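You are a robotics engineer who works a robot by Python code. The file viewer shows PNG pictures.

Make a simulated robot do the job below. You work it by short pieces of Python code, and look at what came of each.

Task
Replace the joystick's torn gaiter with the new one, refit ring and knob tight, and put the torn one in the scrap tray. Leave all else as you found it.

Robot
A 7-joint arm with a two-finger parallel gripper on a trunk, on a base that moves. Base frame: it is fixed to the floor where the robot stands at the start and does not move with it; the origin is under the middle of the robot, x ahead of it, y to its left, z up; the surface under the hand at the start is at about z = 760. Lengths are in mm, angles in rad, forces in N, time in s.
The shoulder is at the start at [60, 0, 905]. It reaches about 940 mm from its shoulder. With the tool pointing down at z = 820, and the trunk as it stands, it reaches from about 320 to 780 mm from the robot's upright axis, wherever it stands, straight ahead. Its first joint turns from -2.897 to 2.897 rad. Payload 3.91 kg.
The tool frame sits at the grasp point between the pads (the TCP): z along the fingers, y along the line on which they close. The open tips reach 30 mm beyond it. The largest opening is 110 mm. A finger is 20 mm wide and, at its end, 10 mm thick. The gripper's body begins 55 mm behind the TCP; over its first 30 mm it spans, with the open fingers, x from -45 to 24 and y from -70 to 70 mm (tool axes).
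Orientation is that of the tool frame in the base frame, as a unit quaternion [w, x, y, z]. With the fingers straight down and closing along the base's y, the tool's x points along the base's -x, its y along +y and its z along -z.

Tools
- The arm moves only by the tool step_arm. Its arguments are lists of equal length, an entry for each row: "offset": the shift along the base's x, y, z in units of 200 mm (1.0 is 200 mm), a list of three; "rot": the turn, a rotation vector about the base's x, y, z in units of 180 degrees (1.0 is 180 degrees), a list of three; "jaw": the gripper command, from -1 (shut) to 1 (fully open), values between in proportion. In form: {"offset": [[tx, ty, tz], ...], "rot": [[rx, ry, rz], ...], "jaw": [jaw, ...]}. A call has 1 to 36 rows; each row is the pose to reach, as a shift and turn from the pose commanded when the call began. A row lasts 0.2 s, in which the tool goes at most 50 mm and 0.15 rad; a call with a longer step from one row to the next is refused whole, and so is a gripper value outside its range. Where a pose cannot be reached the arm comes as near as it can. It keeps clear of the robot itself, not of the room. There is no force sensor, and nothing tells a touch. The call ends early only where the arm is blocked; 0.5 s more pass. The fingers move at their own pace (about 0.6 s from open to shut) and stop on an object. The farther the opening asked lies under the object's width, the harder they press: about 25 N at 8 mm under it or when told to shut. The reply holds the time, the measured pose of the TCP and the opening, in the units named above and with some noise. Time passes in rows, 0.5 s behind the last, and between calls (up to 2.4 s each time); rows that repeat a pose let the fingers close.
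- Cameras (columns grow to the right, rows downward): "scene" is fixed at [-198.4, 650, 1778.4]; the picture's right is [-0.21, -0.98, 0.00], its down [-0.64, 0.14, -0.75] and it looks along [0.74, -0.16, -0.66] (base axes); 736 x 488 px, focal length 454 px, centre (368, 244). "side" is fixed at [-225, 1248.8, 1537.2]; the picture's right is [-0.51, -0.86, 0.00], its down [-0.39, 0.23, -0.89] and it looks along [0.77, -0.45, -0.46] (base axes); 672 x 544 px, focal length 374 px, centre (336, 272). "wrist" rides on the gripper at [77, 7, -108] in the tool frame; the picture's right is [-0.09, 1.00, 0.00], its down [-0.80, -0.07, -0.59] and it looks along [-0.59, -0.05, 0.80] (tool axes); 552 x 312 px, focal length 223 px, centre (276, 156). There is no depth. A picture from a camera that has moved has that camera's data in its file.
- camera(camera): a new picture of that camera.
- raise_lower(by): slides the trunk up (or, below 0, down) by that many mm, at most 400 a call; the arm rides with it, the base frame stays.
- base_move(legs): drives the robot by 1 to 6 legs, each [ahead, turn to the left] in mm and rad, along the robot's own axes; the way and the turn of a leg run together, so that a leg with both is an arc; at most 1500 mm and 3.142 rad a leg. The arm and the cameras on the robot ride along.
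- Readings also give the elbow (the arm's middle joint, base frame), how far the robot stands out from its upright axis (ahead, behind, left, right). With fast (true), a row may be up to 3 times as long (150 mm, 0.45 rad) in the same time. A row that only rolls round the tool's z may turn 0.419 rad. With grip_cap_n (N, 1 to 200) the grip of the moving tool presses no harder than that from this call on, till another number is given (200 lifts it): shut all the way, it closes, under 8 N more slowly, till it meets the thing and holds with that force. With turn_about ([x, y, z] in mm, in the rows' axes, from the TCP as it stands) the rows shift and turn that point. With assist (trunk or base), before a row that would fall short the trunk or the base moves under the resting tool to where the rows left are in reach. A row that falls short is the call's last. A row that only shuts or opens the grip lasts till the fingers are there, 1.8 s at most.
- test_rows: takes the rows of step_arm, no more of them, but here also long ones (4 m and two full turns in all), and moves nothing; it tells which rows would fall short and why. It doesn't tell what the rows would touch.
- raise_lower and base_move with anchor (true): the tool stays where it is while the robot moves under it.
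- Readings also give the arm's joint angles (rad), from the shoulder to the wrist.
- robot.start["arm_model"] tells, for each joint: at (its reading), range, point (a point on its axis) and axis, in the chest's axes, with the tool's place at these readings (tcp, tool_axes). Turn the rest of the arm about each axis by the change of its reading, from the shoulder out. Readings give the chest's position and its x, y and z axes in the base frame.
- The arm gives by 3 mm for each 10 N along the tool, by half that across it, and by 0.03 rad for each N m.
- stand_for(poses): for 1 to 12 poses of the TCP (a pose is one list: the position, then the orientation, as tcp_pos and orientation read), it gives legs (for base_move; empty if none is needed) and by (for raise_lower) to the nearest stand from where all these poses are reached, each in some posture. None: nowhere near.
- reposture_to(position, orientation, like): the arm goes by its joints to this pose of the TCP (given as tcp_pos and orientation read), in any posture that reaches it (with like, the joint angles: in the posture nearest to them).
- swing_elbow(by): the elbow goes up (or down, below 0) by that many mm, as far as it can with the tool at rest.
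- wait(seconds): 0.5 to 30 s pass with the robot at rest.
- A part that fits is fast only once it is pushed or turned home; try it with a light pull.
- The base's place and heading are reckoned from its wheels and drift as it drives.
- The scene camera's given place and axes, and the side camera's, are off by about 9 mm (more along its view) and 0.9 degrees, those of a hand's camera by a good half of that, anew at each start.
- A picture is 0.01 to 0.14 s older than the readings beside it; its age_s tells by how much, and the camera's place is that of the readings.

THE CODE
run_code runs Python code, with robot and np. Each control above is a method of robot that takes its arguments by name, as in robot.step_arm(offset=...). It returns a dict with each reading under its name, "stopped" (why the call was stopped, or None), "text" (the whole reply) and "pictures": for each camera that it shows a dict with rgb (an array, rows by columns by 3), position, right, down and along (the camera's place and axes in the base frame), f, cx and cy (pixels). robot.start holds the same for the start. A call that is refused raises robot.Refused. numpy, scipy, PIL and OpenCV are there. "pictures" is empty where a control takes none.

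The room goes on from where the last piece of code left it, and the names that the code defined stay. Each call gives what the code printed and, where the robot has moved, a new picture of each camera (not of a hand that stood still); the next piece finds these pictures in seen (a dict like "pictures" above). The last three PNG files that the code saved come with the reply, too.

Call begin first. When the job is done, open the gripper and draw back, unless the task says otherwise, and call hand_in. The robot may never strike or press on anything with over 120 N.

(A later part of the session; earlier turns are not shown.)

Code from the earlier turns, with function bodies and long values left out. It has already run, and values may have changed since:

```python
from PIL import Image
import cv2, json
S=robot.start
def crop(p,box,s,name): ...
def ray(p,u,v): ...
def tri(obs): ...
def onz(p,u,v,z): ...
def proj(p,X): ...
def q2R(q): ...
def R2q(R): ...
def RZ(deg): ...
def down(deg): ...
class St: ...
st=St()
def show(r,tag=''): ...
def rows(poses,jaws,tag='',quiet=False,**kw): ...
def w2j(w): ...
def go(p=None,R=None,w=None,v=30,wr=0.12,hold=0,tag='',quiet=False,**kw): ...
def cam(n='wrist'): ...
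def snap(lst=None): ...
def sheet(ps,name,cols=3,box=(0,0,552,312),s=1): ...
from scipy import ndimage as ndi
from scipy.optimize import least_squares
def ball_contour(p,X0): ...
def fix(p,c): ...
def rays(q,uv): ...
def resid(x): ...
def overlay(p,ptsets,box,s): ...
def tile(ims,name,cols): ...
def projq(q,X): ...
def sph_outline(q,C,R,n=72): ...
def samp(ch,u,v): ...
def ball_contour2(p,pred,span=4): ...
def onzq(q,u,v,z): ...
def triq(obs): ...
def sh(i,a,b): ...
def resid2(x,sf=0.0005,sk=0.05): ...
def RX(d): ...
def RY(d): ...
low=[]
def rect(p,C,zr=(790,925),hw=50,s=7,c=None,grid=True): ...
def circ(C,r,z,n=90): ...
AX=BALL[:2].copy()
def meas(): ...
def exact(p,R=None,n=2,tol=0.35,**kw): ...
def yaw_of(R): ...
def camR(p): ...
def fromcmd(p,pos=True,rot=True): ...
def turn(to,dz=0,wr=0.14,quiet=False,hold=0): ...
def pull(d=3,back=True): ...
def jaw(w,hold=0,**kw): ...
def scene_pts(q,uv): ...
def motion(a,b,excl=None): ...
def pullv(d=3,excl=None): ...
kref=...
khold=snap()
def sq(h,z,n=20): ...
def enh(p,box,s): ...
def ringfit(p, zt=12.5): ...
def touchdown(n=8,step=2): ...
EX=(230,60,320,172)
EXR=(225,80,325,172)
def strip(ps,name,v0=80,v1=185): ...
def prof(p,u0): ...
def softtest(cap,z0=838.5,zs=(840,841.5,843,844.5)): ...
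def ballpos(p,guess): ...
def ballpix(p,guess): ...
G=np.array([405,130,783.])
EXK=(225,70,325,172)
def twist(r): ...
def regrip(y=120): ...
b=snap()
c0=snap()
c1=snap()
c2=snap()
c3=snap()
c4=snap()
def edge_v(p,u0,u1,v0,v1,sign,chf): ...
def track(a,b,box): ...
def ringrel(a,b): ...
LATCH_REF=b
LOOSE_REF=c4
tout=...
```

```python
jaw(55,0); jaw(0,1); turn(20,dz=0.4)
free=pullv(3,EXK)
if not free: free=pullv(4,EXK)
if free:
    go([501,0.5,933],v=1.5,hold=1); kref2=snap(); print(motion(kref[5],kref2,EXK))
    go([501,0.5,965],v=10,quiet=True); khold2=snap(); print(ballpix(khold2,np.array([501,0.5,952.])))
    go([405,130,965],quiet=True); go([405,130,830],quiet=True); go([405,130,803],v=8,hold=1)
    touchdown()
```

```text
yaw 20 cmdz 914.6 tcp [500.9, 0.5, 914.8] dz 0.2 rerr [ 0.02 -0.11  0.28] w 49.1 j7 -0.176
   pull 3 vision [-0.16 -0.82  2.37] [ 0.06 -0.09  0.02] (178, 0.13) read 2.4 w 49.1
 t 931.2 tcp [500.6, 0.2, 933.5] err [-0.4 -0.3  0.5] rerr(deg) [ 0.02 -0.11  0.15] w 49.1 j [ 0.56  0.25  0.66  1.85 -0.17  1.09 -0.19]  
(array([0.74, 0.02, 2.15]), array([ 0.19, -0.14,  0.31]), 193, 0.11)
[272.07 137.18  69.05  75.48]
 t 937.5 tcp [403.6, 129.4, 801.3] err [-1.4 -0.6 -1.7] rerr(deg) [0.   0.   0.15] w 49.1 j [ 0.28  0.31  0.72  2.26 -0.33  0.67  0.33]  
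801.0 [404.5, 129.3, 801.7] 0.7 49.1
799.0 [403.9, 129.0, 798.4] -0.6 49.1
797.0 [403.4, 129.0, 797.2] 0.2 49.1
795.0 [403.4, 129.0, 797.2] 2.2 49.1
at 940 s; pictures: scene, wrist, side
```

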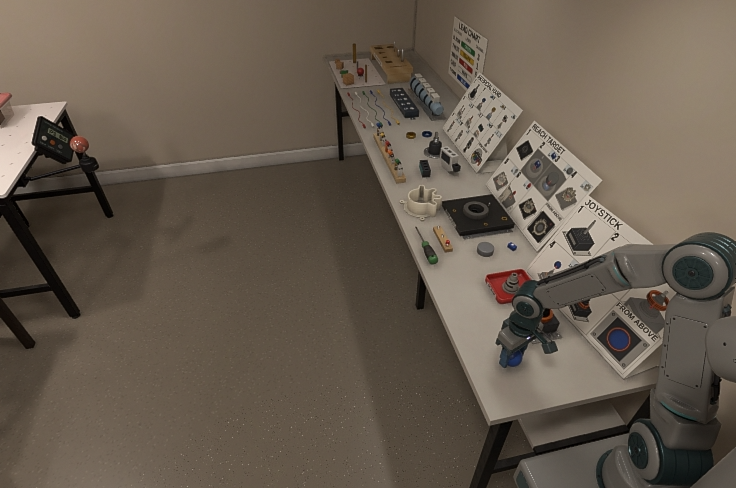

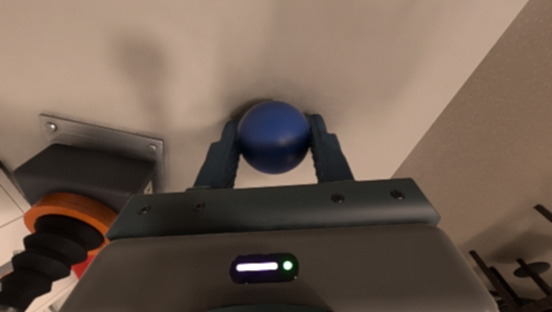

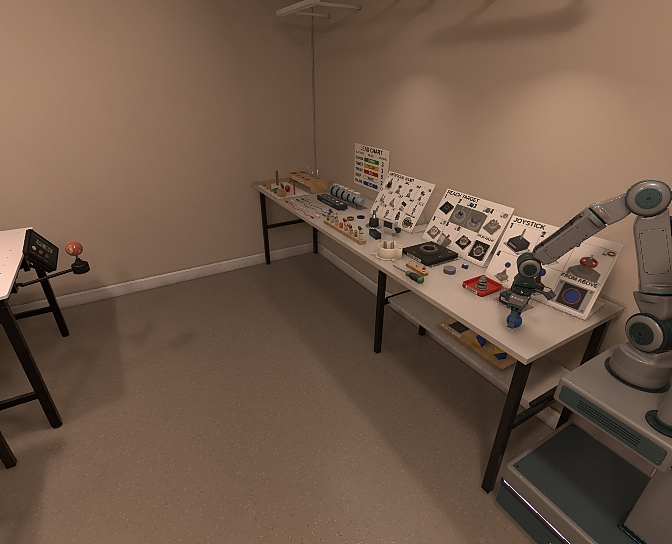

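```python
go([405,130,796.5],quiet=True); KP=st.p.copy()
jaw(56,2); jaw(70,2); kdown=snap()
go([405,130,850],v=12,quiet=True); go([405,130,960],quiet=True); go([501,0.5,960],down(44),w=72,quiet=True); st.yaw=44.
go([501,0.5,860],v=15,quiet=True); go([501,0.5,839.5],v=3,hold=1,quiet=True)
jaw(63,1); jaw(0,7,grip_cap_n=4); jaw(0,2,grip_cap_n=200); lg=snap(); print('w',st.last['grip_width'],ringfit(lg)[:,2])
go([501,0.5,865],v=2,hold=1); go([501,0.5,945],v=10,quiet=True); rhold2=snap()
go([590,160,945],quiet=True); go([590,160,830],quiet=True); go([590,160,803],v=8,hold=1); touchdown()
go(st.p+[0,0,2.5],quiet=True); RP=st.p.copy(); jaw(64,2); jaw(78,2); rdown=snap()
go([590,160,850],v=12,quiet=True); go([590,160,960],quiet=True)
go([501,0.5,960],down(0),w=40,quiet=True); st.yaw=0.
go([501,0.5,915],v=15,quiet=True); go([501,0.5,891],v=6,hold=1); h0=snap()
jaw(21,1); jaw(0,8,grip_cap_n=2); h1=snap(); print(st.last['grip_width'])
go([501,0.5,895],v=0.75,hold=1); h2=snap(); print(motion(h1,h2,EX))
def bright(im): return Image.fromarray((255*(np.asarray(im)/255.)**0.55).astype(np.uint8))
tile([bright(overlay(x_,[],(230,60,320,160),5)) for x_ in [h0,h1,h2]],'a.png',3)
```

```text
w 57.5 [ 90.1 106.8]
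 t 958.5 tcp [501.0, 0.7, 864.4] err [ 0.   0.2 -0.6] rerr(deg) [-0.17 -0.19  0.05] w 57.5 j [ 0.55  0.34  0.65  1.96 -0.27  0.92 -0.53]  
 t 965.3 tcp [589.2, 159.1, 803.1] err [-0.8 -0.9  0.1] rerr(deg) [-0.21 -0.09  0.05] w 57.5 j [ 0.13  0.71  0.62  1.61 -0.48  0.98 -0.12]  
801.0 [589.5, 159.5, 800.3] -0.7 57.5
799.0 [589.9, 159.7, 797.1] -1.9 57.5
797.0 [589.0, 160.1, 797.7] 0.7 57.5
795.0 [589.5, 158.8, 794.3] -0.7 57.5
793.0 [588.7, 158.9, 793.7] 0.7 57.5
791.0 [589.0, 158.9, 793.7] 2.7 57.5
 t 979.5 tcp [500.5, 0.8, 888.7] err [-0.5  0.3 -2.3] rerr(deg) [ 0.11  0.   -0.23] w 40.4 j [ 0.45  0.28  0.53  1.93 -0.17  0.97  0.16]  
16.7
 t 986.0 tcp [499.8, 0.9, 894.5] err [-1.2  0.4 -0.5] rerr(deg) [ 0.11  0.   -0.23] w 16.7 j [ 0.45  0.28  0.53  1.92 -0.17  0.98  0.16]  
(array([-0.12, -0.86,  4.35]), array([ 0.06,  0.06, -0.02]), 152, 0.14)
at 987 s; pictures: scene, wrist, side, a.png
```

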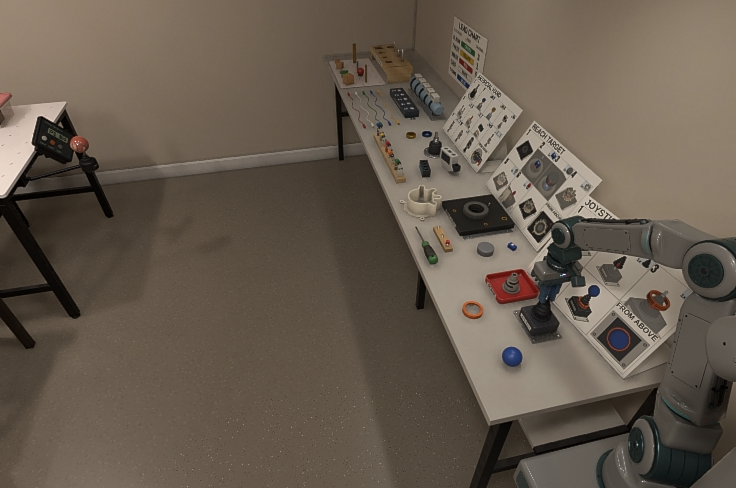

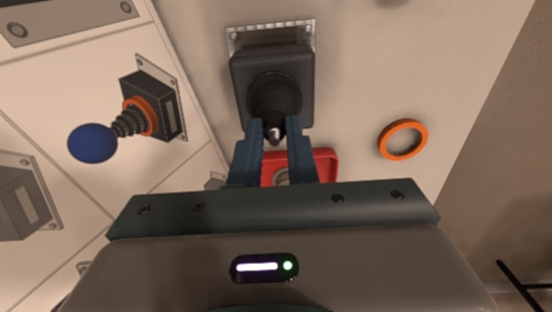

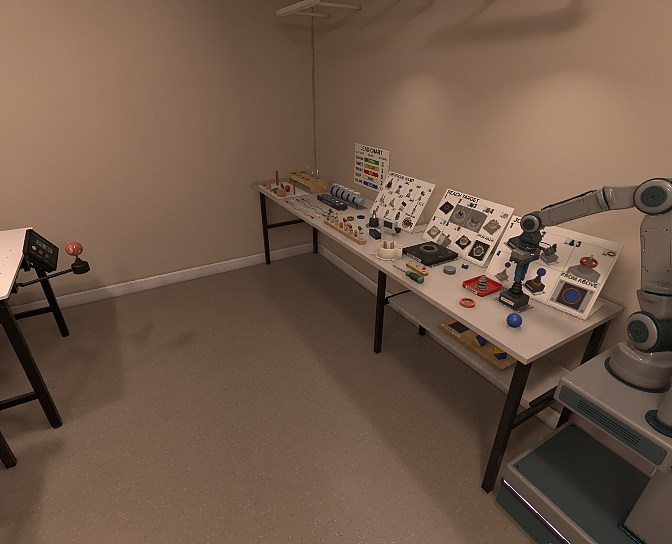

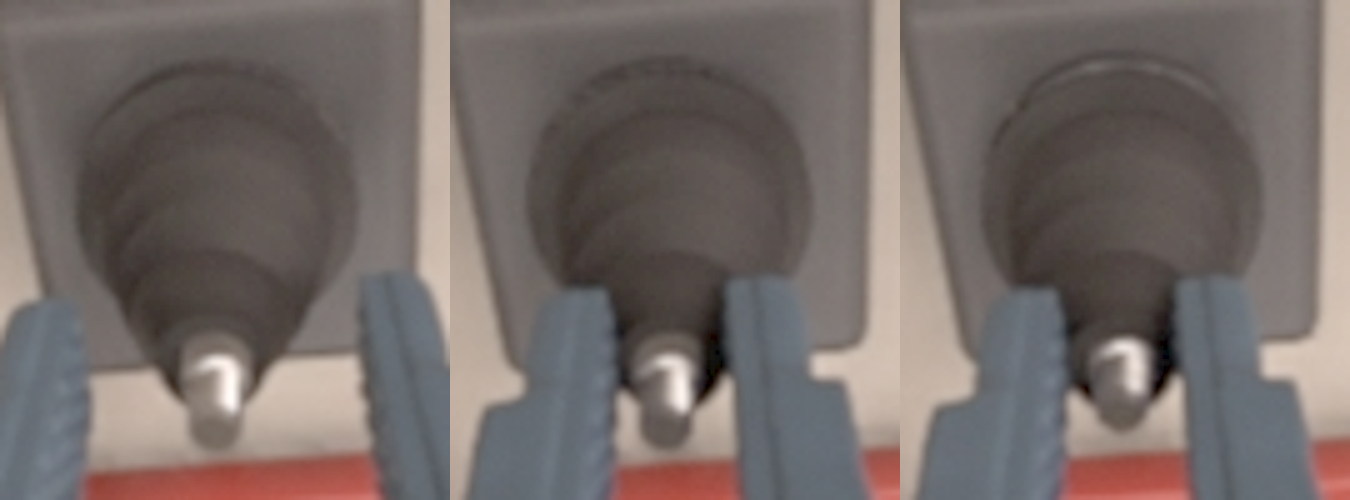

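```python
jaw(0,2,grip_cap_n=200)
go([501,0.5,975],v=5,quiet=True); go([501,0.5,915],v=5,quiet=True); go([501,0.5,896],v=2,quiet=True,hold=1)
for z in (893,891.5,890,888.5,887,885,883):
    r=go([501,0.5,z],v=1,hold=1,quiet=True); a=snap(); m=motion(h1,a,EX); print(z,r['tcp_pos'],m,r['grip_width'])
hs=a
go([501,0.5,891],v=2,quiet=True,hold=1); jaw(23,2); h3=snap()
jaw(0,8,grip_cap_n=1.5); h4=snap(); print(st.last['grip_width'])
go([501,0.5,894.5],v=0.75,hold=1); h5=snap(); print(motion(h4,h5,EX))
tile([bright(overlay(x_,[],(230,60,320,160),4)) for x_ in [hs,h3,h4,h5]],'a.png',4)
```

```text
893 [500.6, 0.4, 893.4] (array([-0.61, -1.06,  3.28]), array([ 0.03, -0.05,  0.04]), 152, 0.1) 15.6
891.5 [500.7, 0.5, 891.7] (array([-0.39, -0.75,  0.95]), array([ 0.  , -0.02,  0.02]), 152, 0.08) 15.6
890 [500.4, -1.1, 889.9] (array([-0.37, -1.51, -0.17]), array([ 0.06, -0.04,  0.02]), 152, 0.09) 15.6
888.5 [500.4, -1.2, 889.8] (array([-0.35, -1.55, -0.28]), array([ 0.07, -0.05,  0.02]), 152, 0.09) 15.6
887 [500.4, -1.2, 889.8] (array([-0.31, -1.58, -0.31]), array([ 0.09, -0.05,  0.01]), 152, 0.09) 15.6
885 [500.4, -1.2, 889.8] (array([-0.26, -1.48, -0.19]), array([ 0.05, -0.07, -0.04]), 151, 0.07) 15.6
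883 [500.3, -1.2, 889.8] (array([-0.22, -1.33, -0.07]), array([-0.  , -0.09, -0.1 ]), 151, 0.1) 15.6
16.8
 t 1011.2 tcp [499.5, -0.5, 893.6] err [-1.5 -1.  -0.9] rerr(deg) [ 0.    0.   -0.11] w 16.8 j [ 0.43  0.28  0.5   1.92 -0.16  0.98  0.15]  
(array([0.02, 0.12, 3.13]), array([0.04, 0.01, 0.01]), 145, 0.09)
at 1012 s; pictures: scene, wrist, side, a.png
```

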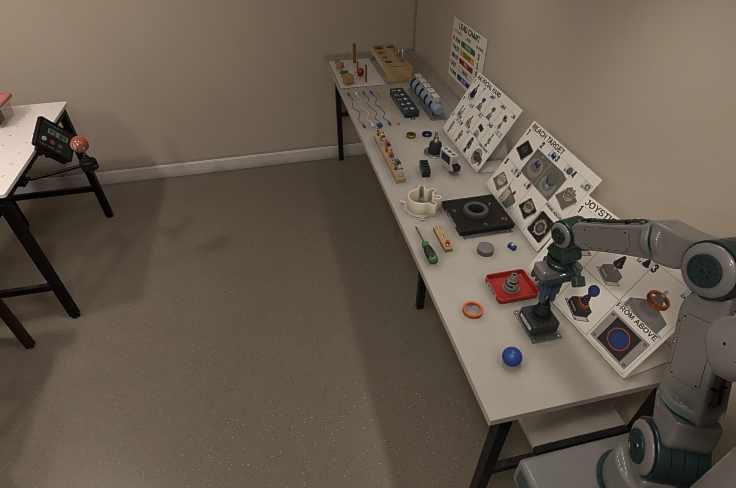

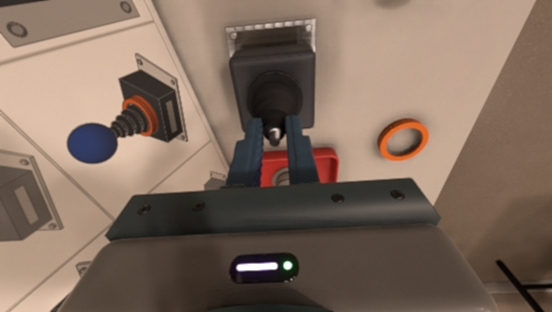

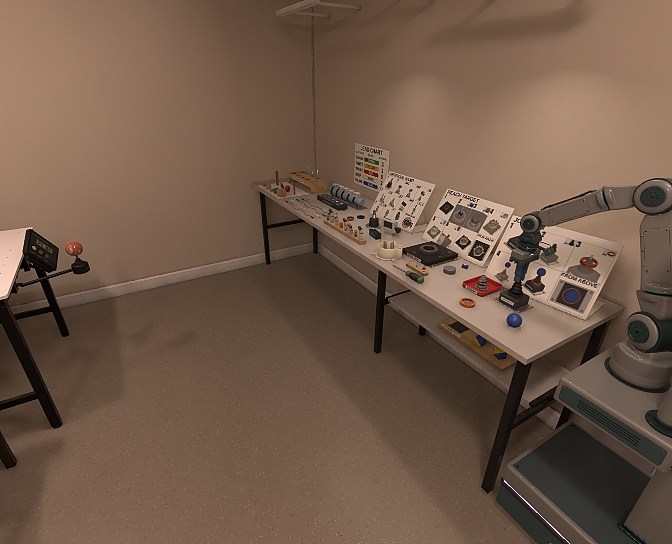

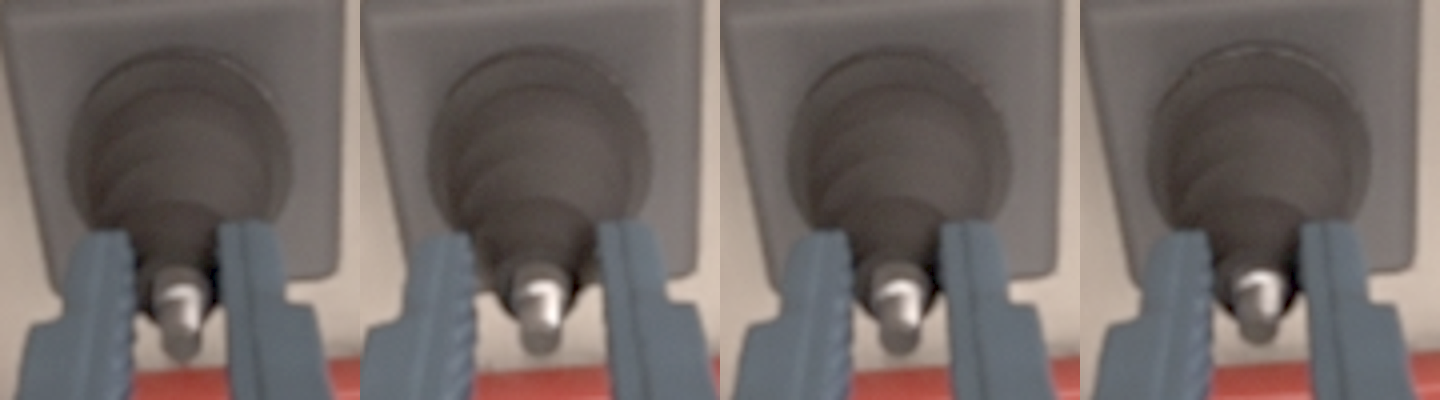

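```python
go([501.2,0.9,889.5],v=1,quiet=True,hold=2); jaw(40,10); h6=snap()
go([501,0.5,915],v=6,quiet=True,grip_cap_n=200); h7=snap(); go([501,0.5,960],quiet=True)
go([590,160,950],down(44),w=78,quiet=True); st.yaw=44.
go([590,160,830],quiet=True); go(RP+[0,0,0.7],v=6,hold=1); a=snap(); print(ringfit(a)[:,2],ringfit(rdown)[:,2])
jaw(64,1); jaw(0,2); show(st.last)
go([590,160,820],v=5,quiet=True); go([590,160,945],quiet=True); go([501,0.5,945],quiet=True,hold=1); c=snap()
print(ringfit(c)[:,2],ringfit(rhold2)[:,2])
go([501,0.5,868],v=8,quiet=True); go([501,0.5,849],v=2,quiet=True,hold=1)
for z in (846,843,841.5,840.5,839.5,838.5,837.5,836.5,835.5):
    r=go([501,0.5,z],v=1,quiet=True,hold=1); a=snap(); m=motion(lg,a,EXR); print(z,r['tcp_pos'],m,r['grip_width'],ringfit(a)[:,2])
    if m[0][2]-(z-839.5)>4.5: break
tile([bright(overlay(x_,[],(210,50,340,190),3.5)) for x_ in [h6,h7,a]],'a.png',3)
```

```text
t 1024.1 tcp [588.1, 158.9, 793.4] err [-1.9 -1.1 -0.8] rerr(deg) [-0.21 -0.09 -0.21] w 77.9 j [ 0.12  0.71  0.61  1.62 -0.48  0.96 -0.12]  
[ 95.9 106.3] [ 96.1 106.4]
 t 1026.4 tcp [588.4, 159.2, 793.4] err [-1.6 -0.8 -0.8] rerr(deg) [-0.21 -0.09 -0.21] w 57.1 j [ 0.12  0.72  0.61  1.61 -0.48  0.96 -0.12]  
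[ 88.7 106. ] [ 89.2 106.2]
846 [499.2, -0.7, 846.9] (array([-0.83, -0.59,  7.89]), array([ 0.07,  0.02, -0.27]), 93, 0.26) 57.0 [ 89.  106.8]
843 [500.2, 0.3, 841.9] (array([-0.59, -0.39,  3.09]), array([ 0.06,  0.02, -0.3 ]), 95, 0.15) 57.0 [ 89.2 106.1]
841.5 [500.2, -0.2, 841.1] (array([-0.51, -0.39,  1.88]), array([ 0.09,  0.03, -0.31]), 97, 0.15) 57.0 [ 89.3 106.2]
840.5 [500.1, -0.3, 840.4] (array([-0.5 , -0.21,  0.73]), array([ 0.01,  0.03, -0.32]), 96, 0.12) 57.0 [ 94.2 106.2]
839.5 [500.6, -0.3, 840.1] (array([0.25, 0.04, 0.  ]), array([-0.  ,  0.07, -0.22]), 97, 0.12) 57.0 [ 89.7 106.8]
838.5 [500.5, -0.3, 840.1] (array([ 0.25, -0.05, -0.03]), array([ 0.03,  0.03, -0.21]), 97, 0.11) 57.0 [ 89.6 106.7]
837.5 [500.5, -0.4, 840.1] (array([ 0.16, -0.06,  0.02]), array([ 0.09, -0.08, -0.18]), 97, 0.11) 57.0 [ 89.8 106.8]
836.5 [500.4, -0.4, 840.1] (array([ 0.14, -0.16,  0.03]), array([ 0.15, -0.19, -0.2 ]), 97, 0.13) 57.0 [ 89.7 106.8]
835.5 [500.5, -0.4, 840.2] (array([ 0.23, -0.05,  0.08]), array([ 0.14, -0.03, -0.19]), 97, 0.1) 57.0 [ 89.3 106.7]
at 1047 s; pictures: scene, wrist, side, a.png
```

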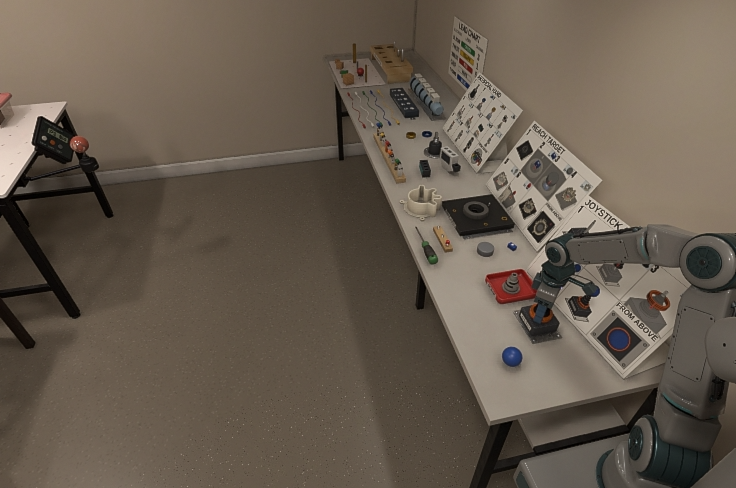

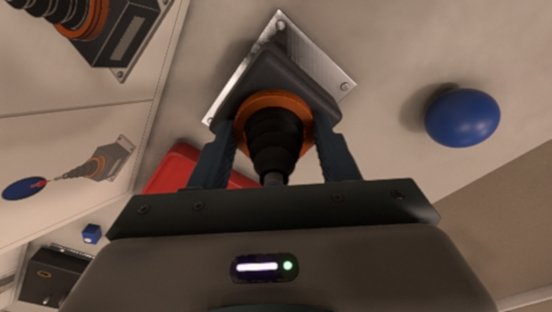

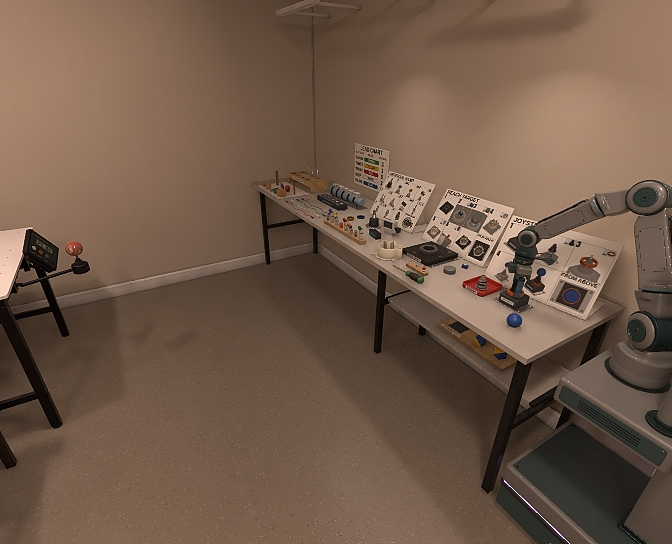

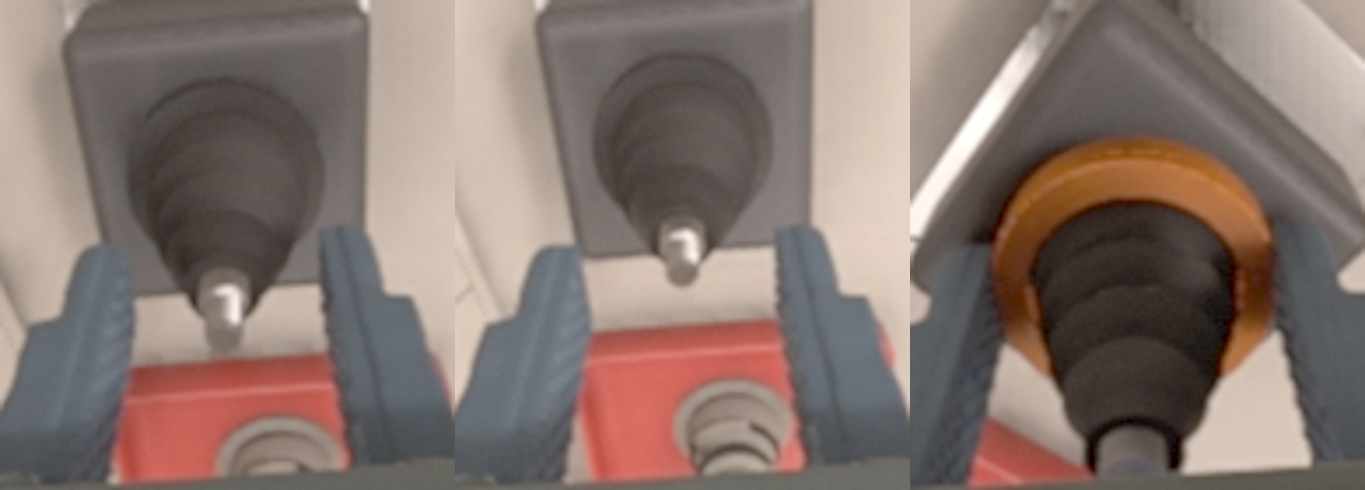

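```python
s1,a=softtest(1.5,z0=839,zs=(840.5,842,843.5,845))
jaw(72,10); print(st.last['grip_width'])
go([501,0.5,900],v=8,quiet=True,grip_cap_n=200); go([501,0.5,965],quiet=True); jaw(110); turn(-90,wr=0.3,quiet=True)
def sideview():
    go([501,90,1000],RX(-60)*down(-90),quiet=True); go([501,70,895],v=20,quiet=True)
    go([501.5,66,859],w=90,v=10,quiet=True); go([501.5,38,842.5],v=5,quiet=True); go([501.5,21,832.7],v=3,hold=1); p=snap()
    go([501.5,38,842.5],v=5,quiet=True); go([501.5,66,859],v=10,quiet=True); go([501,70,900],quiet=True); go([501,90,1000],quiet=True)
    return p
sv=sideview()
print('vs latched',ringrel(LATCH_REF,sv)); print('loose vs latched',ringrel(LATCH_REF,LOOSE_REF))
tile([overlay(x_,[],(215,85,335,160),6) for x_ in [LATCH_REF,LOOSE_REF,sv]],'a.png',2)
```

```text
cap 1.5 w 57.7 [ 91.  107.8] [ 90.9 107.8] 
   840.5 [ 0.04 -0.07  0.06] 57.7 [ 90.9 107.8]
   842 [0.14 0.06 2.24] 57.8 [ 89.2 106.6]
   843.5 [-0.08 -0.12  3.56] 57.8 [ 89.2 105.8]
   845 [ 0.02 -0.06  4.98] 57.8 [ 88.4 104.8]
71.9
 t 1075.0 tcp [502.6, 21.1, 832.1] err [ 1.1  0.1 -0.6] rerr(deg) [ 0.02 -0.11 -0.03] w 89.8 j [-0.16  0.63  0.33  1.91 -1.05  1.51  2.65]  
vs latched (array([0.61, 0.29]), array([ 0.26, -0.12]), array([0.15, 0.  ]))
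loose vs latched (array([1.97, 1.12]), array([-0.89, -0.56]), array([-0.69, -0.59]))
at 1080 s; pictures: scene, wrist, side, a.png
```

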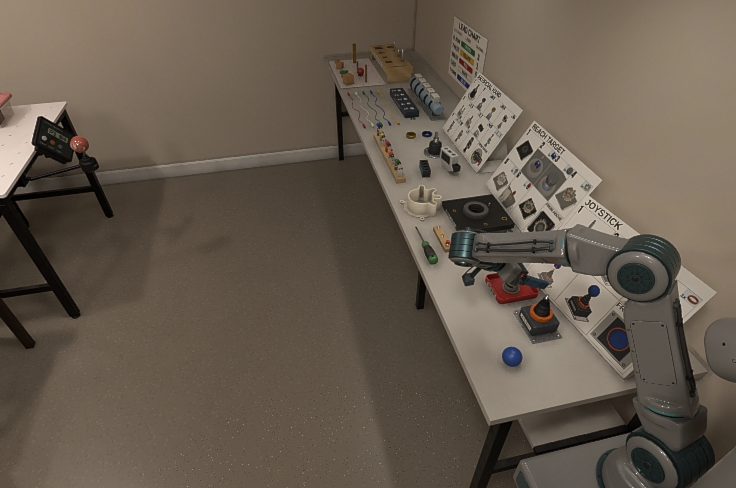

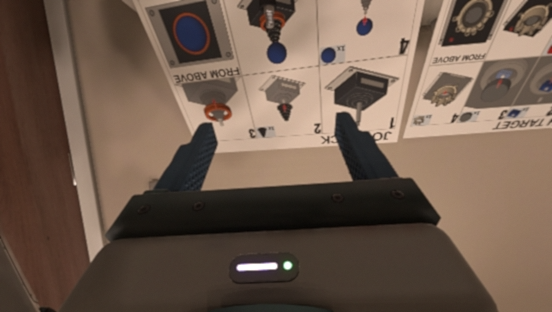

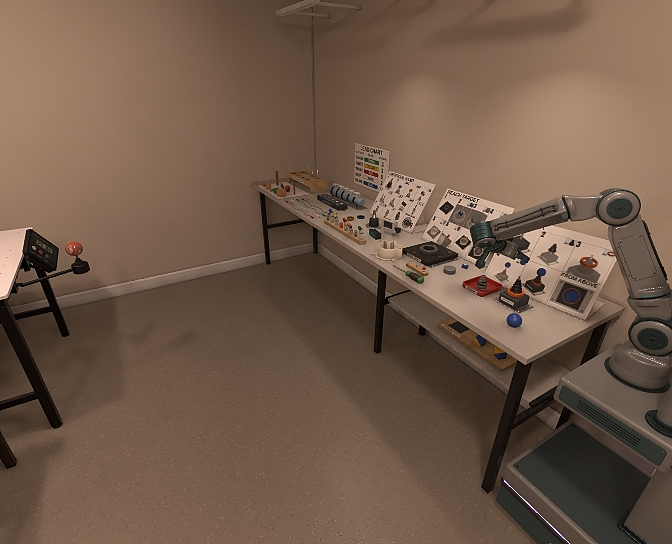

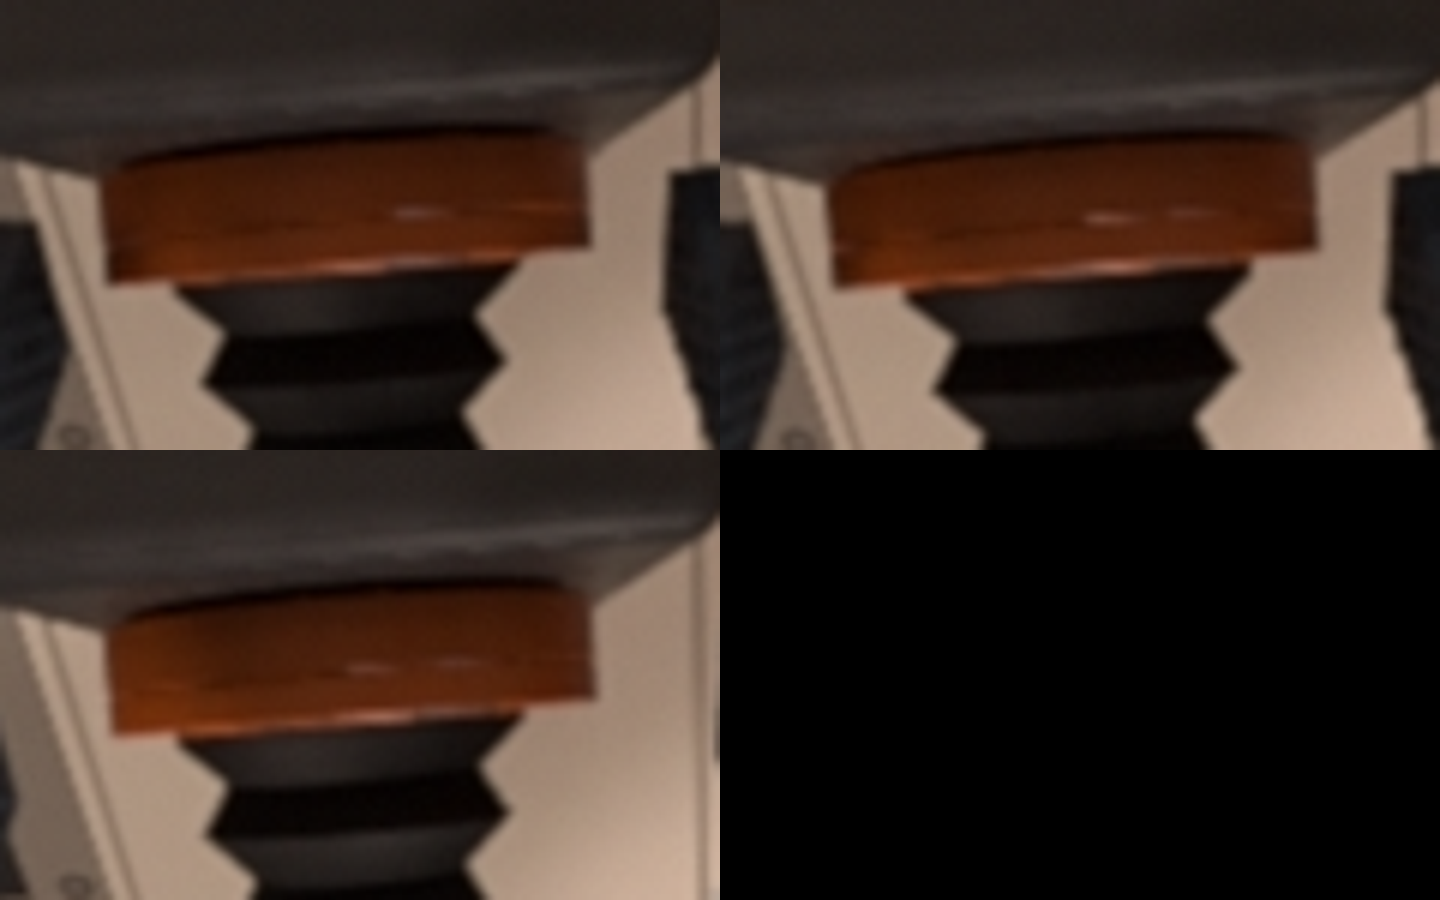

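```python
go([430,120,980],down(20),w=70,quiet=True); st.yaw=20.
go([405,130,940],quiet=True); go([405,130,850],quiet=True); go(KP,v=6,hold=1); b=snap()
print(ballpix(kdown,G),ballpix(b,G))
jaw(56,1); jaw(0,2,grip_cap_n=200); show(st.last)
go([405,130,815],v=5,quiet=True); go([405,130,965],quiet=True); go([501,0.5,965],v=20,quiet=True,hold=1); a=snap()
print(ballpix(a,np.array([501,0.5,952.])),motion(khold,a,(225,60,325,172)))
go([501,0.5,940],v=6,quiet=True); ok=True
for k in (5,4,3,2,1,0):
    z=917.6+3*k
    r=go([501,0.5,z],v=1.5,quiet=True,hold=1); a=snap(); m=motion(kref[k],a,EXK); print(z,r['tcp_pos'],m,r['grip_width'])
    if m[0][2]>2.4: ok=False; break
if ok:
    for z in (916,914.5,913):
        r=go([501,0.5,z],v=1.5,quiet=True,hold=1); a=snap(); m=motion(kref[0],a,EXK); print(z,r['tcp_pos'],m,r['grip_width'])
    tin=0
    for t in (-20,-65,-110,-150):
        d=t-st.yaw; turn(t,dz=d/360*1.25,wr=0.1); tin-=d
    go(st.p+[0,0,1.5],quiet=True)
    print('free?',pullv(3,EXK),tin)
```

```text
t 1088.1 tcp [404.9, 129.2, 796.3] err [-0.1 -0.8 -0.2] rerr(deg) [-0.    0.   -0.08] w 69.5 j [ 0.09  0.29  0.51  2.26 -0.23  0.64  0.23]  
[274.21 138.53  72.67  73.37] [274.38 138.09  71.85  73.4 ]
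 t 1090.4 tcp [404.5, 129.5, 794.9] err [-0.5 -0.5 -1.6] rerr(deg) [-0.    0.   -0.08] w 49.0 j [ 0.09  0.29  0.51  2.26 -0.23  0.64  0.24]  
[274.84 139.01  60.39  73.34] (array([-0.79, -0.84,  0.53]), array([0.11, 0.12, 0.12]), 156, 0.1)
932.6 [500.8, -0.0, 932.1] (array([-0.09, -0.39,  1.24]), array([0.16, 0.09, 0.09]), 192, 0.11) 49.0
929.6 [500.7, 0.2, 928.9] (array([-0.65, -0.18,  0.84]), array([0.13, 0.15, 0.05]), 192, 0.12) 49.0
926.6 [501.1, -0.5, 926.4] (array([-0.6 , -0.07,  0.42]), array([0.1 , 0.12, 0.09]), 181, 0.08) 49.0
923.6 [500.5, -0.8, 922.4] (array([-0.54,  0.16,  0.41]), array([0.13, 0.04, 0.16]), 191, 0.13) 49.0
920.6 [501.0, -0.6, 920.1] (array([-0.2 ,  0.15,  0.96]), array([0.06, 0.14, 0.08]), 199, 0.11) 49.0
917.6 [501.5, 0.0, 918.0] (array([ 0.12, -0.39,  0.26]), array([ 0.19, -0.02,  0.12]), 192, 0.09) 49.0
916 [501.9, 1.5, 915.2] (array([-0.02, -0.26, -0.63]), array([ 0.2 , -0.06,  0.1 ]), 192, 0.11) 49.0
914.5 [500.1, -1.5, 914.0] (array([ 0.45,  0.17, -3.24]), array([ 0.11, -0.03,  0.07]), 191, 0.14) 49.0
913 [500.6, -1.5, 913.5] (array([ 0.41,  0.16, -3.3 ]), array([ 0.12, -0.06,  0.09]), 191, 0.15) 48.8
yaw -20 cmdz 912.9 tcp [501.9, 0.4, 913.7] dz 0.8 rerr [ 0.09 -0.13  0.3 ] w 48.8 j7 0.41
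yaw -65 cmdz 912.7 tcp [501.6, 0.1, 913.5] dz 0.8 rerr [-0.12 -0.19  0.16] w 48.8 j7 1.169
yaw -110 cmdz 912.5 tcp [500.0, -1.2, 913.6] dz 1.1 rerr [-0.32  0.06  0.21] w 48.8 j7 1.944
yaw -150 cmdz 912.4 tcp [499.8, -1.0, 913.5] dz 1.1 rerr [-0.17  0.19  0.02] w 48.8 j7 2.618
   pull 3 vision [0.04 0.   0.01] [-0.01  0.02 -0.02] (129, 0.02) read 0.0 w 48.8
free? False 170.0
at 1118 s; pictures: scene, wrist, side
```

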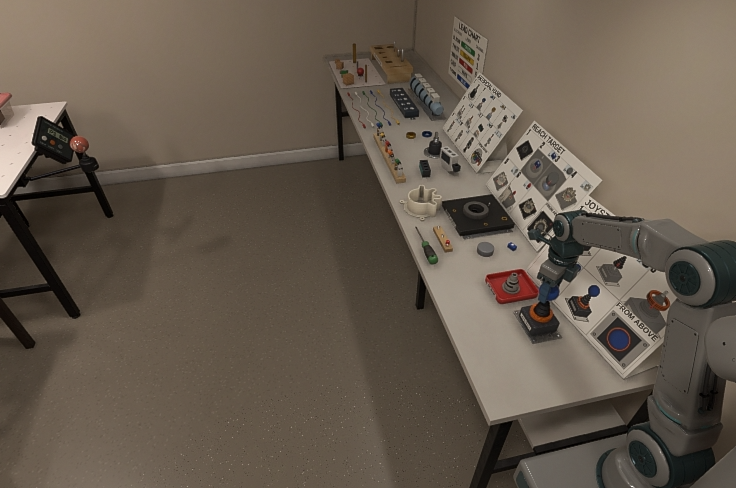

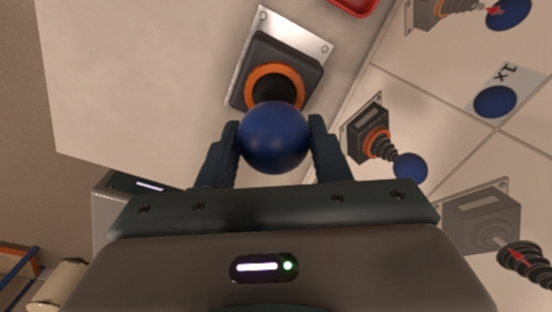

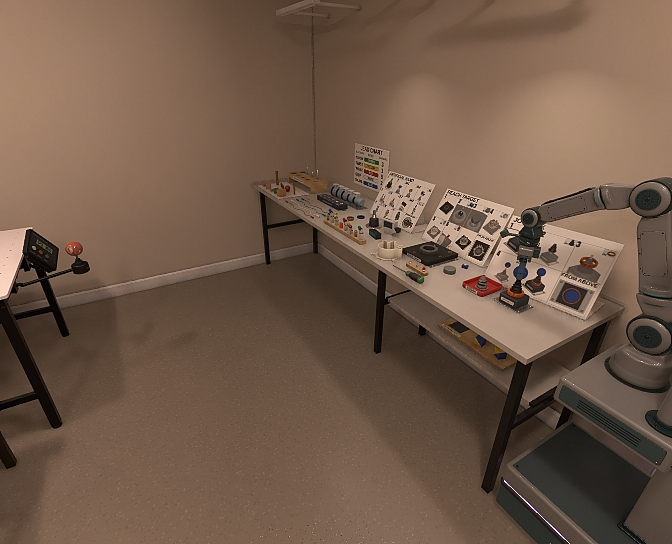

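```python
stop=False
for s_ in range(4):
    regrip(); o=[]
    for t in range(75,-151,-45):
        d=t-st.yaw; r=turn(t,dz=d/360*1.25,wr=0.12,quiet=True); tin-=d; o.append((int(tin),float(round(twist(r),2))))
        if twist(r)>0.8 or r['stopped']: stop=True; break
    print(o,st.p[2],r['tcp_pos'],r['grip_width'])
    if stop: break
if not stop:
    regrip(); o=[]
    for t in [90,60,30,10,-10,-30]+list(range(-34,-151,-4)):
        d=t-st.yaw; r=turn(t,dz=d/360*1.25,wr=0.11 if t>-31 else 0.04,quiet=True); tin-=d; o.append((int(tin),float(round(twist(r),2)),r['grip_width']))
        if twist(r)>0.9 or r['stopped']: break
    print(o,st.yaw,st.p[2],r['tcp_pos'])
    for i in range(2): turn(st.yaw-1.5,wr=0.02,hold=1)
```

```text
regrip w 49.1 twist0 -0.10 elbow [180.7, -43.8, 1264.5]
[(215, 0.14), (260, 0.02), (305, 0.3), (350, 0.25), (395, -0.21), (440, 0.02)] 912.9722222222222 [500.2, -0.6, 912.6] 49.1
regrip w 49.1 twist0 0.25 elbow [185.0, -50.4, 1262.5]
[(485, -0.11), (530, -0.2), (575, 0.18), (620, 0.16), (665, -0.27), (710, 0.13)] 912.0347222222222 [501.4, -0.7, 912.0] 49.1
regrip w 49.1 twist0 -0.00 elbow [183.2, -49.4, 1262.6]
[(755, 0.05), (800, -0.34), (845, -0.06), (890, -0.1), (935, 0.05), (980, -0.09)] 911.0972222222222 [500.6, 0.0, 909.8] 49.1
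regrip w 49.0 twist0 0.16 elbow [183.5, -50.3, 1261.4]
[(1025, 0.21), (1070, -0.09), (1115, 0.07), (1160, -0.16), (1205, -0.11), (1250, -0.09)] 910.1597222222222 [500.7, 1.2, 908.4] 49.0
regrip w 48.9 twist0 -0.26 elbow [187.7, -53.1, 1265.3]
[(1280, 0.0, 48.9), (1310, 0.26, 48.9), (1340, 0.02, 48.9), (1360, -0.02, 48.9), (1380, -0.1, 48.9), (1400, 0.09, 48.9), (1404, 0.17, 48.9), (1408, 0.3, 48.9), (1412, -0.09, 48.9), (1416, -0.01, 48.9), (1420, 0.46, 48.9), (1424, 0.36, 48.9), (1428, 0.51, 48.9), (1432, 0.66, 48.9), (1436, 0.5, 48.9), (1440, 0.78, 48.9), (1444, 1.25, 49.0)] -74.0 909.4861111111109 [500.3, 1.1, 907.4]
yaw -76 cmdz 909.5 tcp [501.2, 0.5, 908.6] dz -0.9 rerr [ 0.04 -0.32  1.35] w 49.0 j7 1.33
yaw -77 cmdz 909.5 tcp [501.1, 1.0, 908.6] dz -0.9 rerr [ 0.02 -0.16  1.86] w 49.3 j7 1.349
at 1207 s; pictures: scene, wrist, side
```

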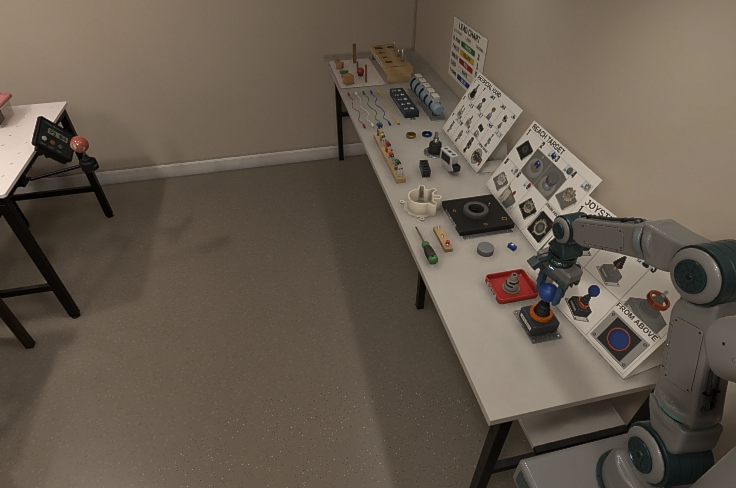

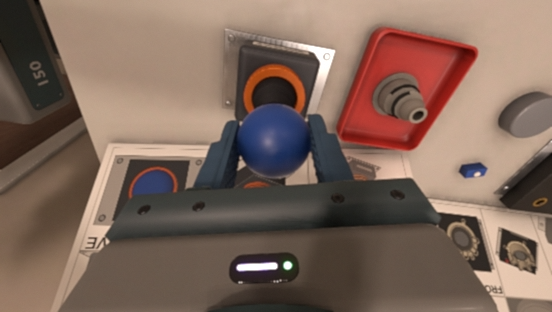

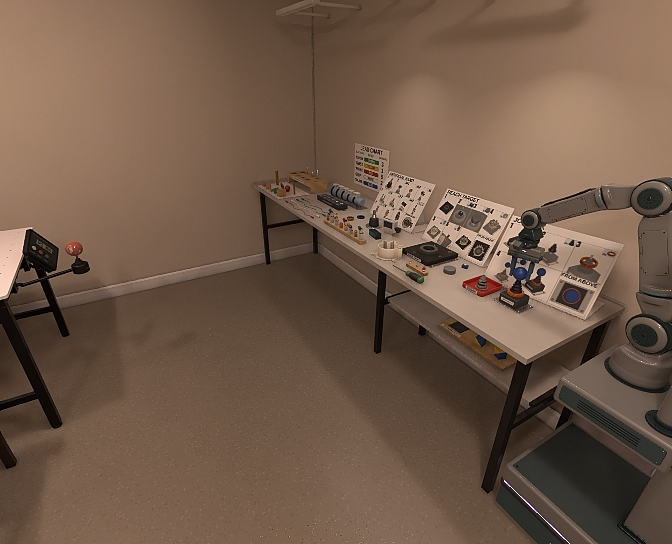

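```python
jaw(58,2); jaw(80,1)
go([501,0.5,965],v=12,quiet=True); jaw(110); turn(-90,wr=0.3,quiet=True)
go([501,90,1000],RX(-60)*down(-90),quiet=True); go([501,65,895],v=20,quiet=True); p=snap(low)
go([501.5,66,859],w=90,v=10,quiet=True); go([501.5,38,842.5],v=5,quiet=True); go([501.5,21,832.7],v=3,hold=1); sv2=snap()
go([501.5,38,842.5],v=5,quiet=True); go([501.5,66,859],v=10,quiet=True); go([501,70,900],w=110,quiet=True); go([501,90,1000],quiet=True)
print('vs latched',ringrel(LATCH_REF,sv2),ringrel(sv,sv2))
go([468.8,51.3,1030],down(0),hold=1); st.yaw=0.
robot.wait(seconds=2); fin=snap()
tile([rect(x_,AX,zr=(790,928),hw=45,s=7) for x_ in (low[0],p)],'a.png',2)
s_=cam('scene'); tile([overlay(x_,[],(400,170,720,400),2.2) for x_ in (S['pictures']['scene'],s_)],'b.png',2)
crop(fin,(120,0,440,200),4,'c.png')
```

```text
t 1220.9 tcp [501.1, 20.4, 832.2] err [-0.4 -0.6 -0.5] rerr(deg) [ 0.09 -0.1   0.15] w 90.0 j [-0.34  0.61  0.11  1.91 -0.98  1.41  2.6 ]  
vs latched (array([1.03, 2.08]), array([ 0.19, -0.  ]), array([0.18, 0.01])) (array([0.42, 1.79]), array([-0.12,  0.13]), array([0.06, 0.01]))
 t 1229.8 tcp [468.0, 50.7, 1029.3] err [-0.8 -0.6 -0.7] rerr(deg) [-0.11  0.   -0.11] w 109.8 j [ 0.01  0.07  0.14  1.75 -0.01  1.32  0.13]
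at 1232 s; pictures: scene, wrist, side, a.png, b.png, c.png
```

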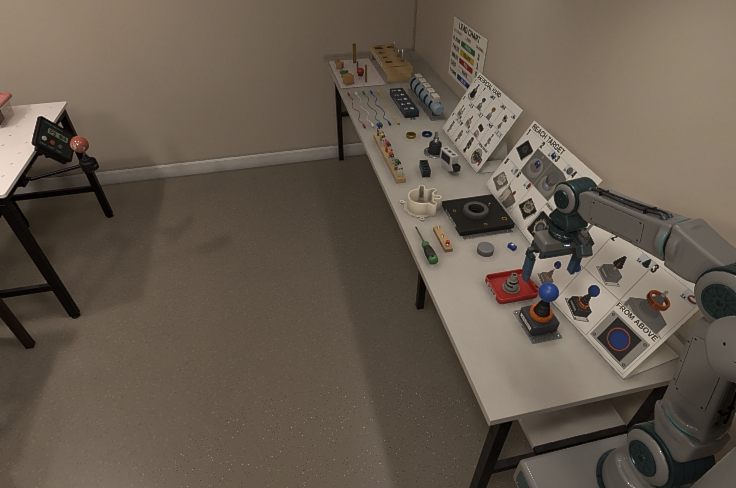

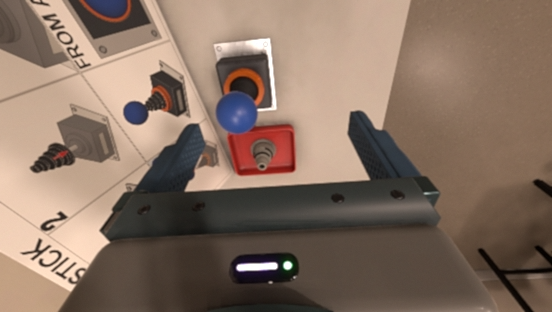

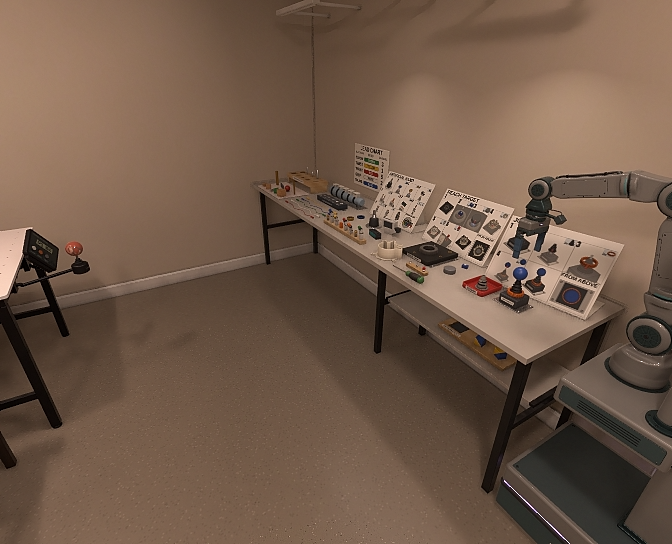

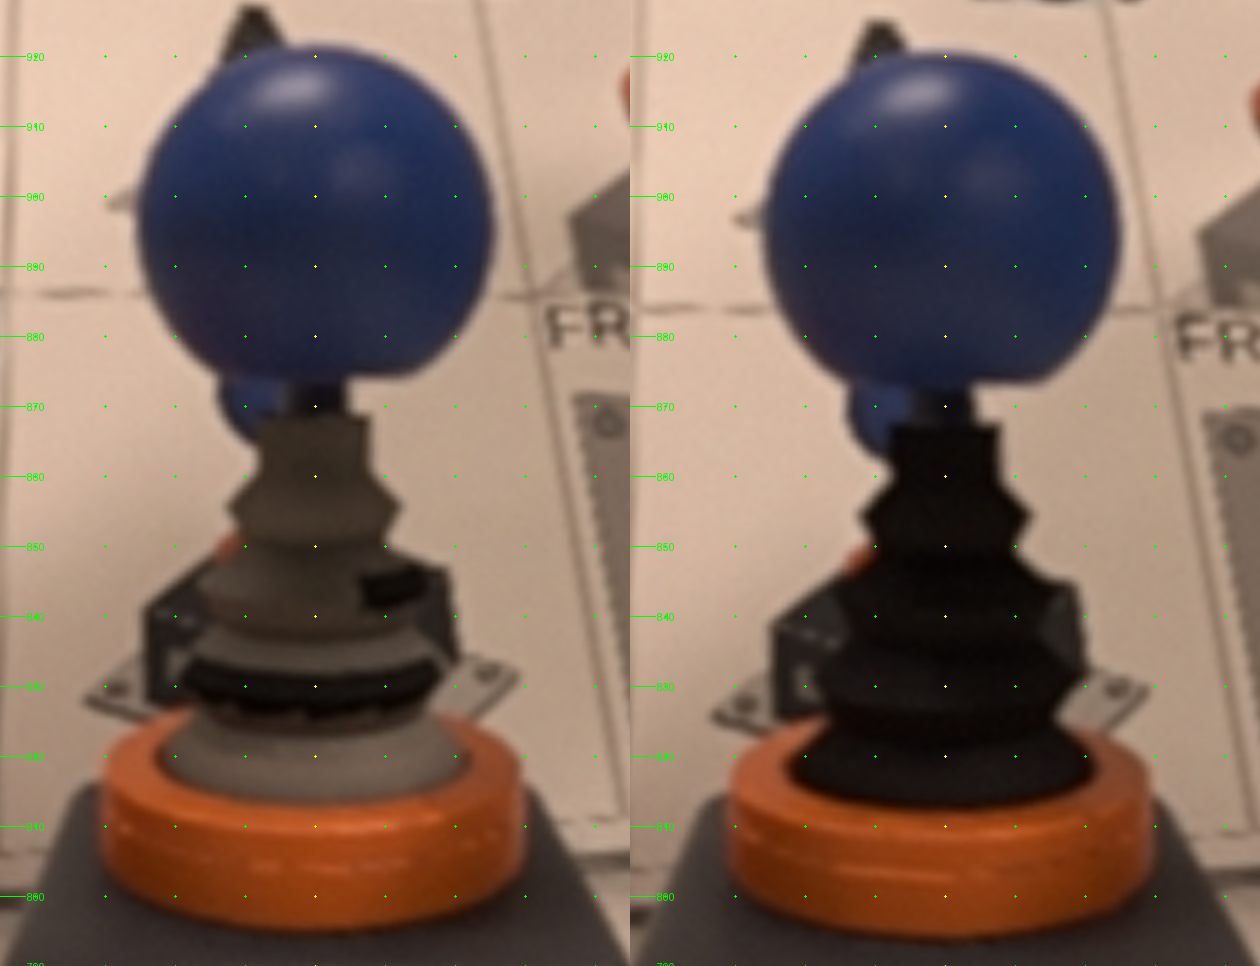

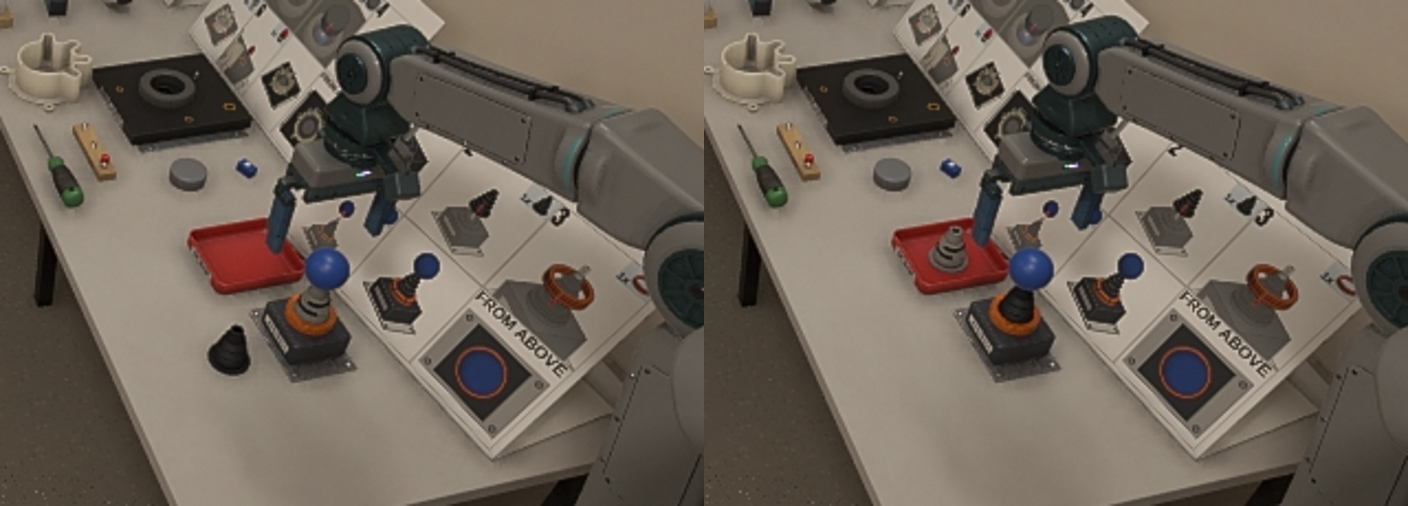

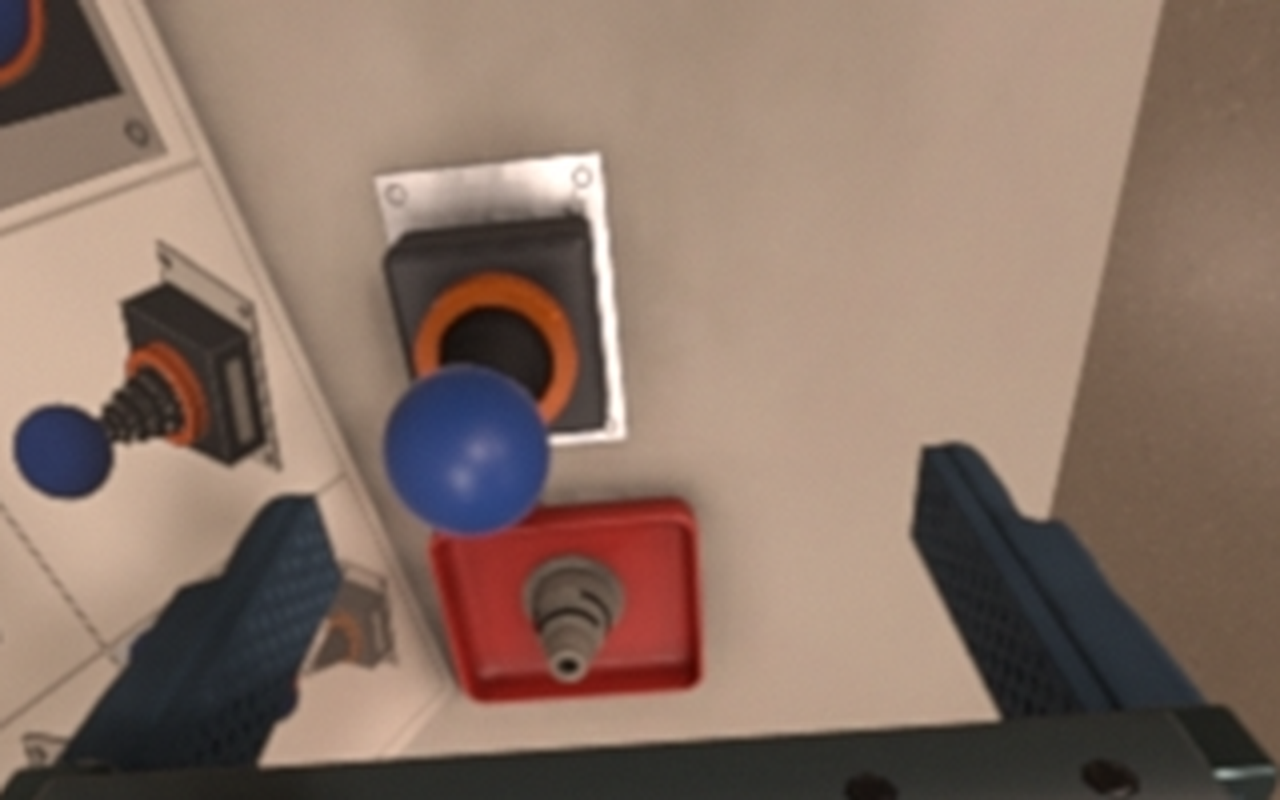

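Request:
hand_in()

```text
Handed in.
```

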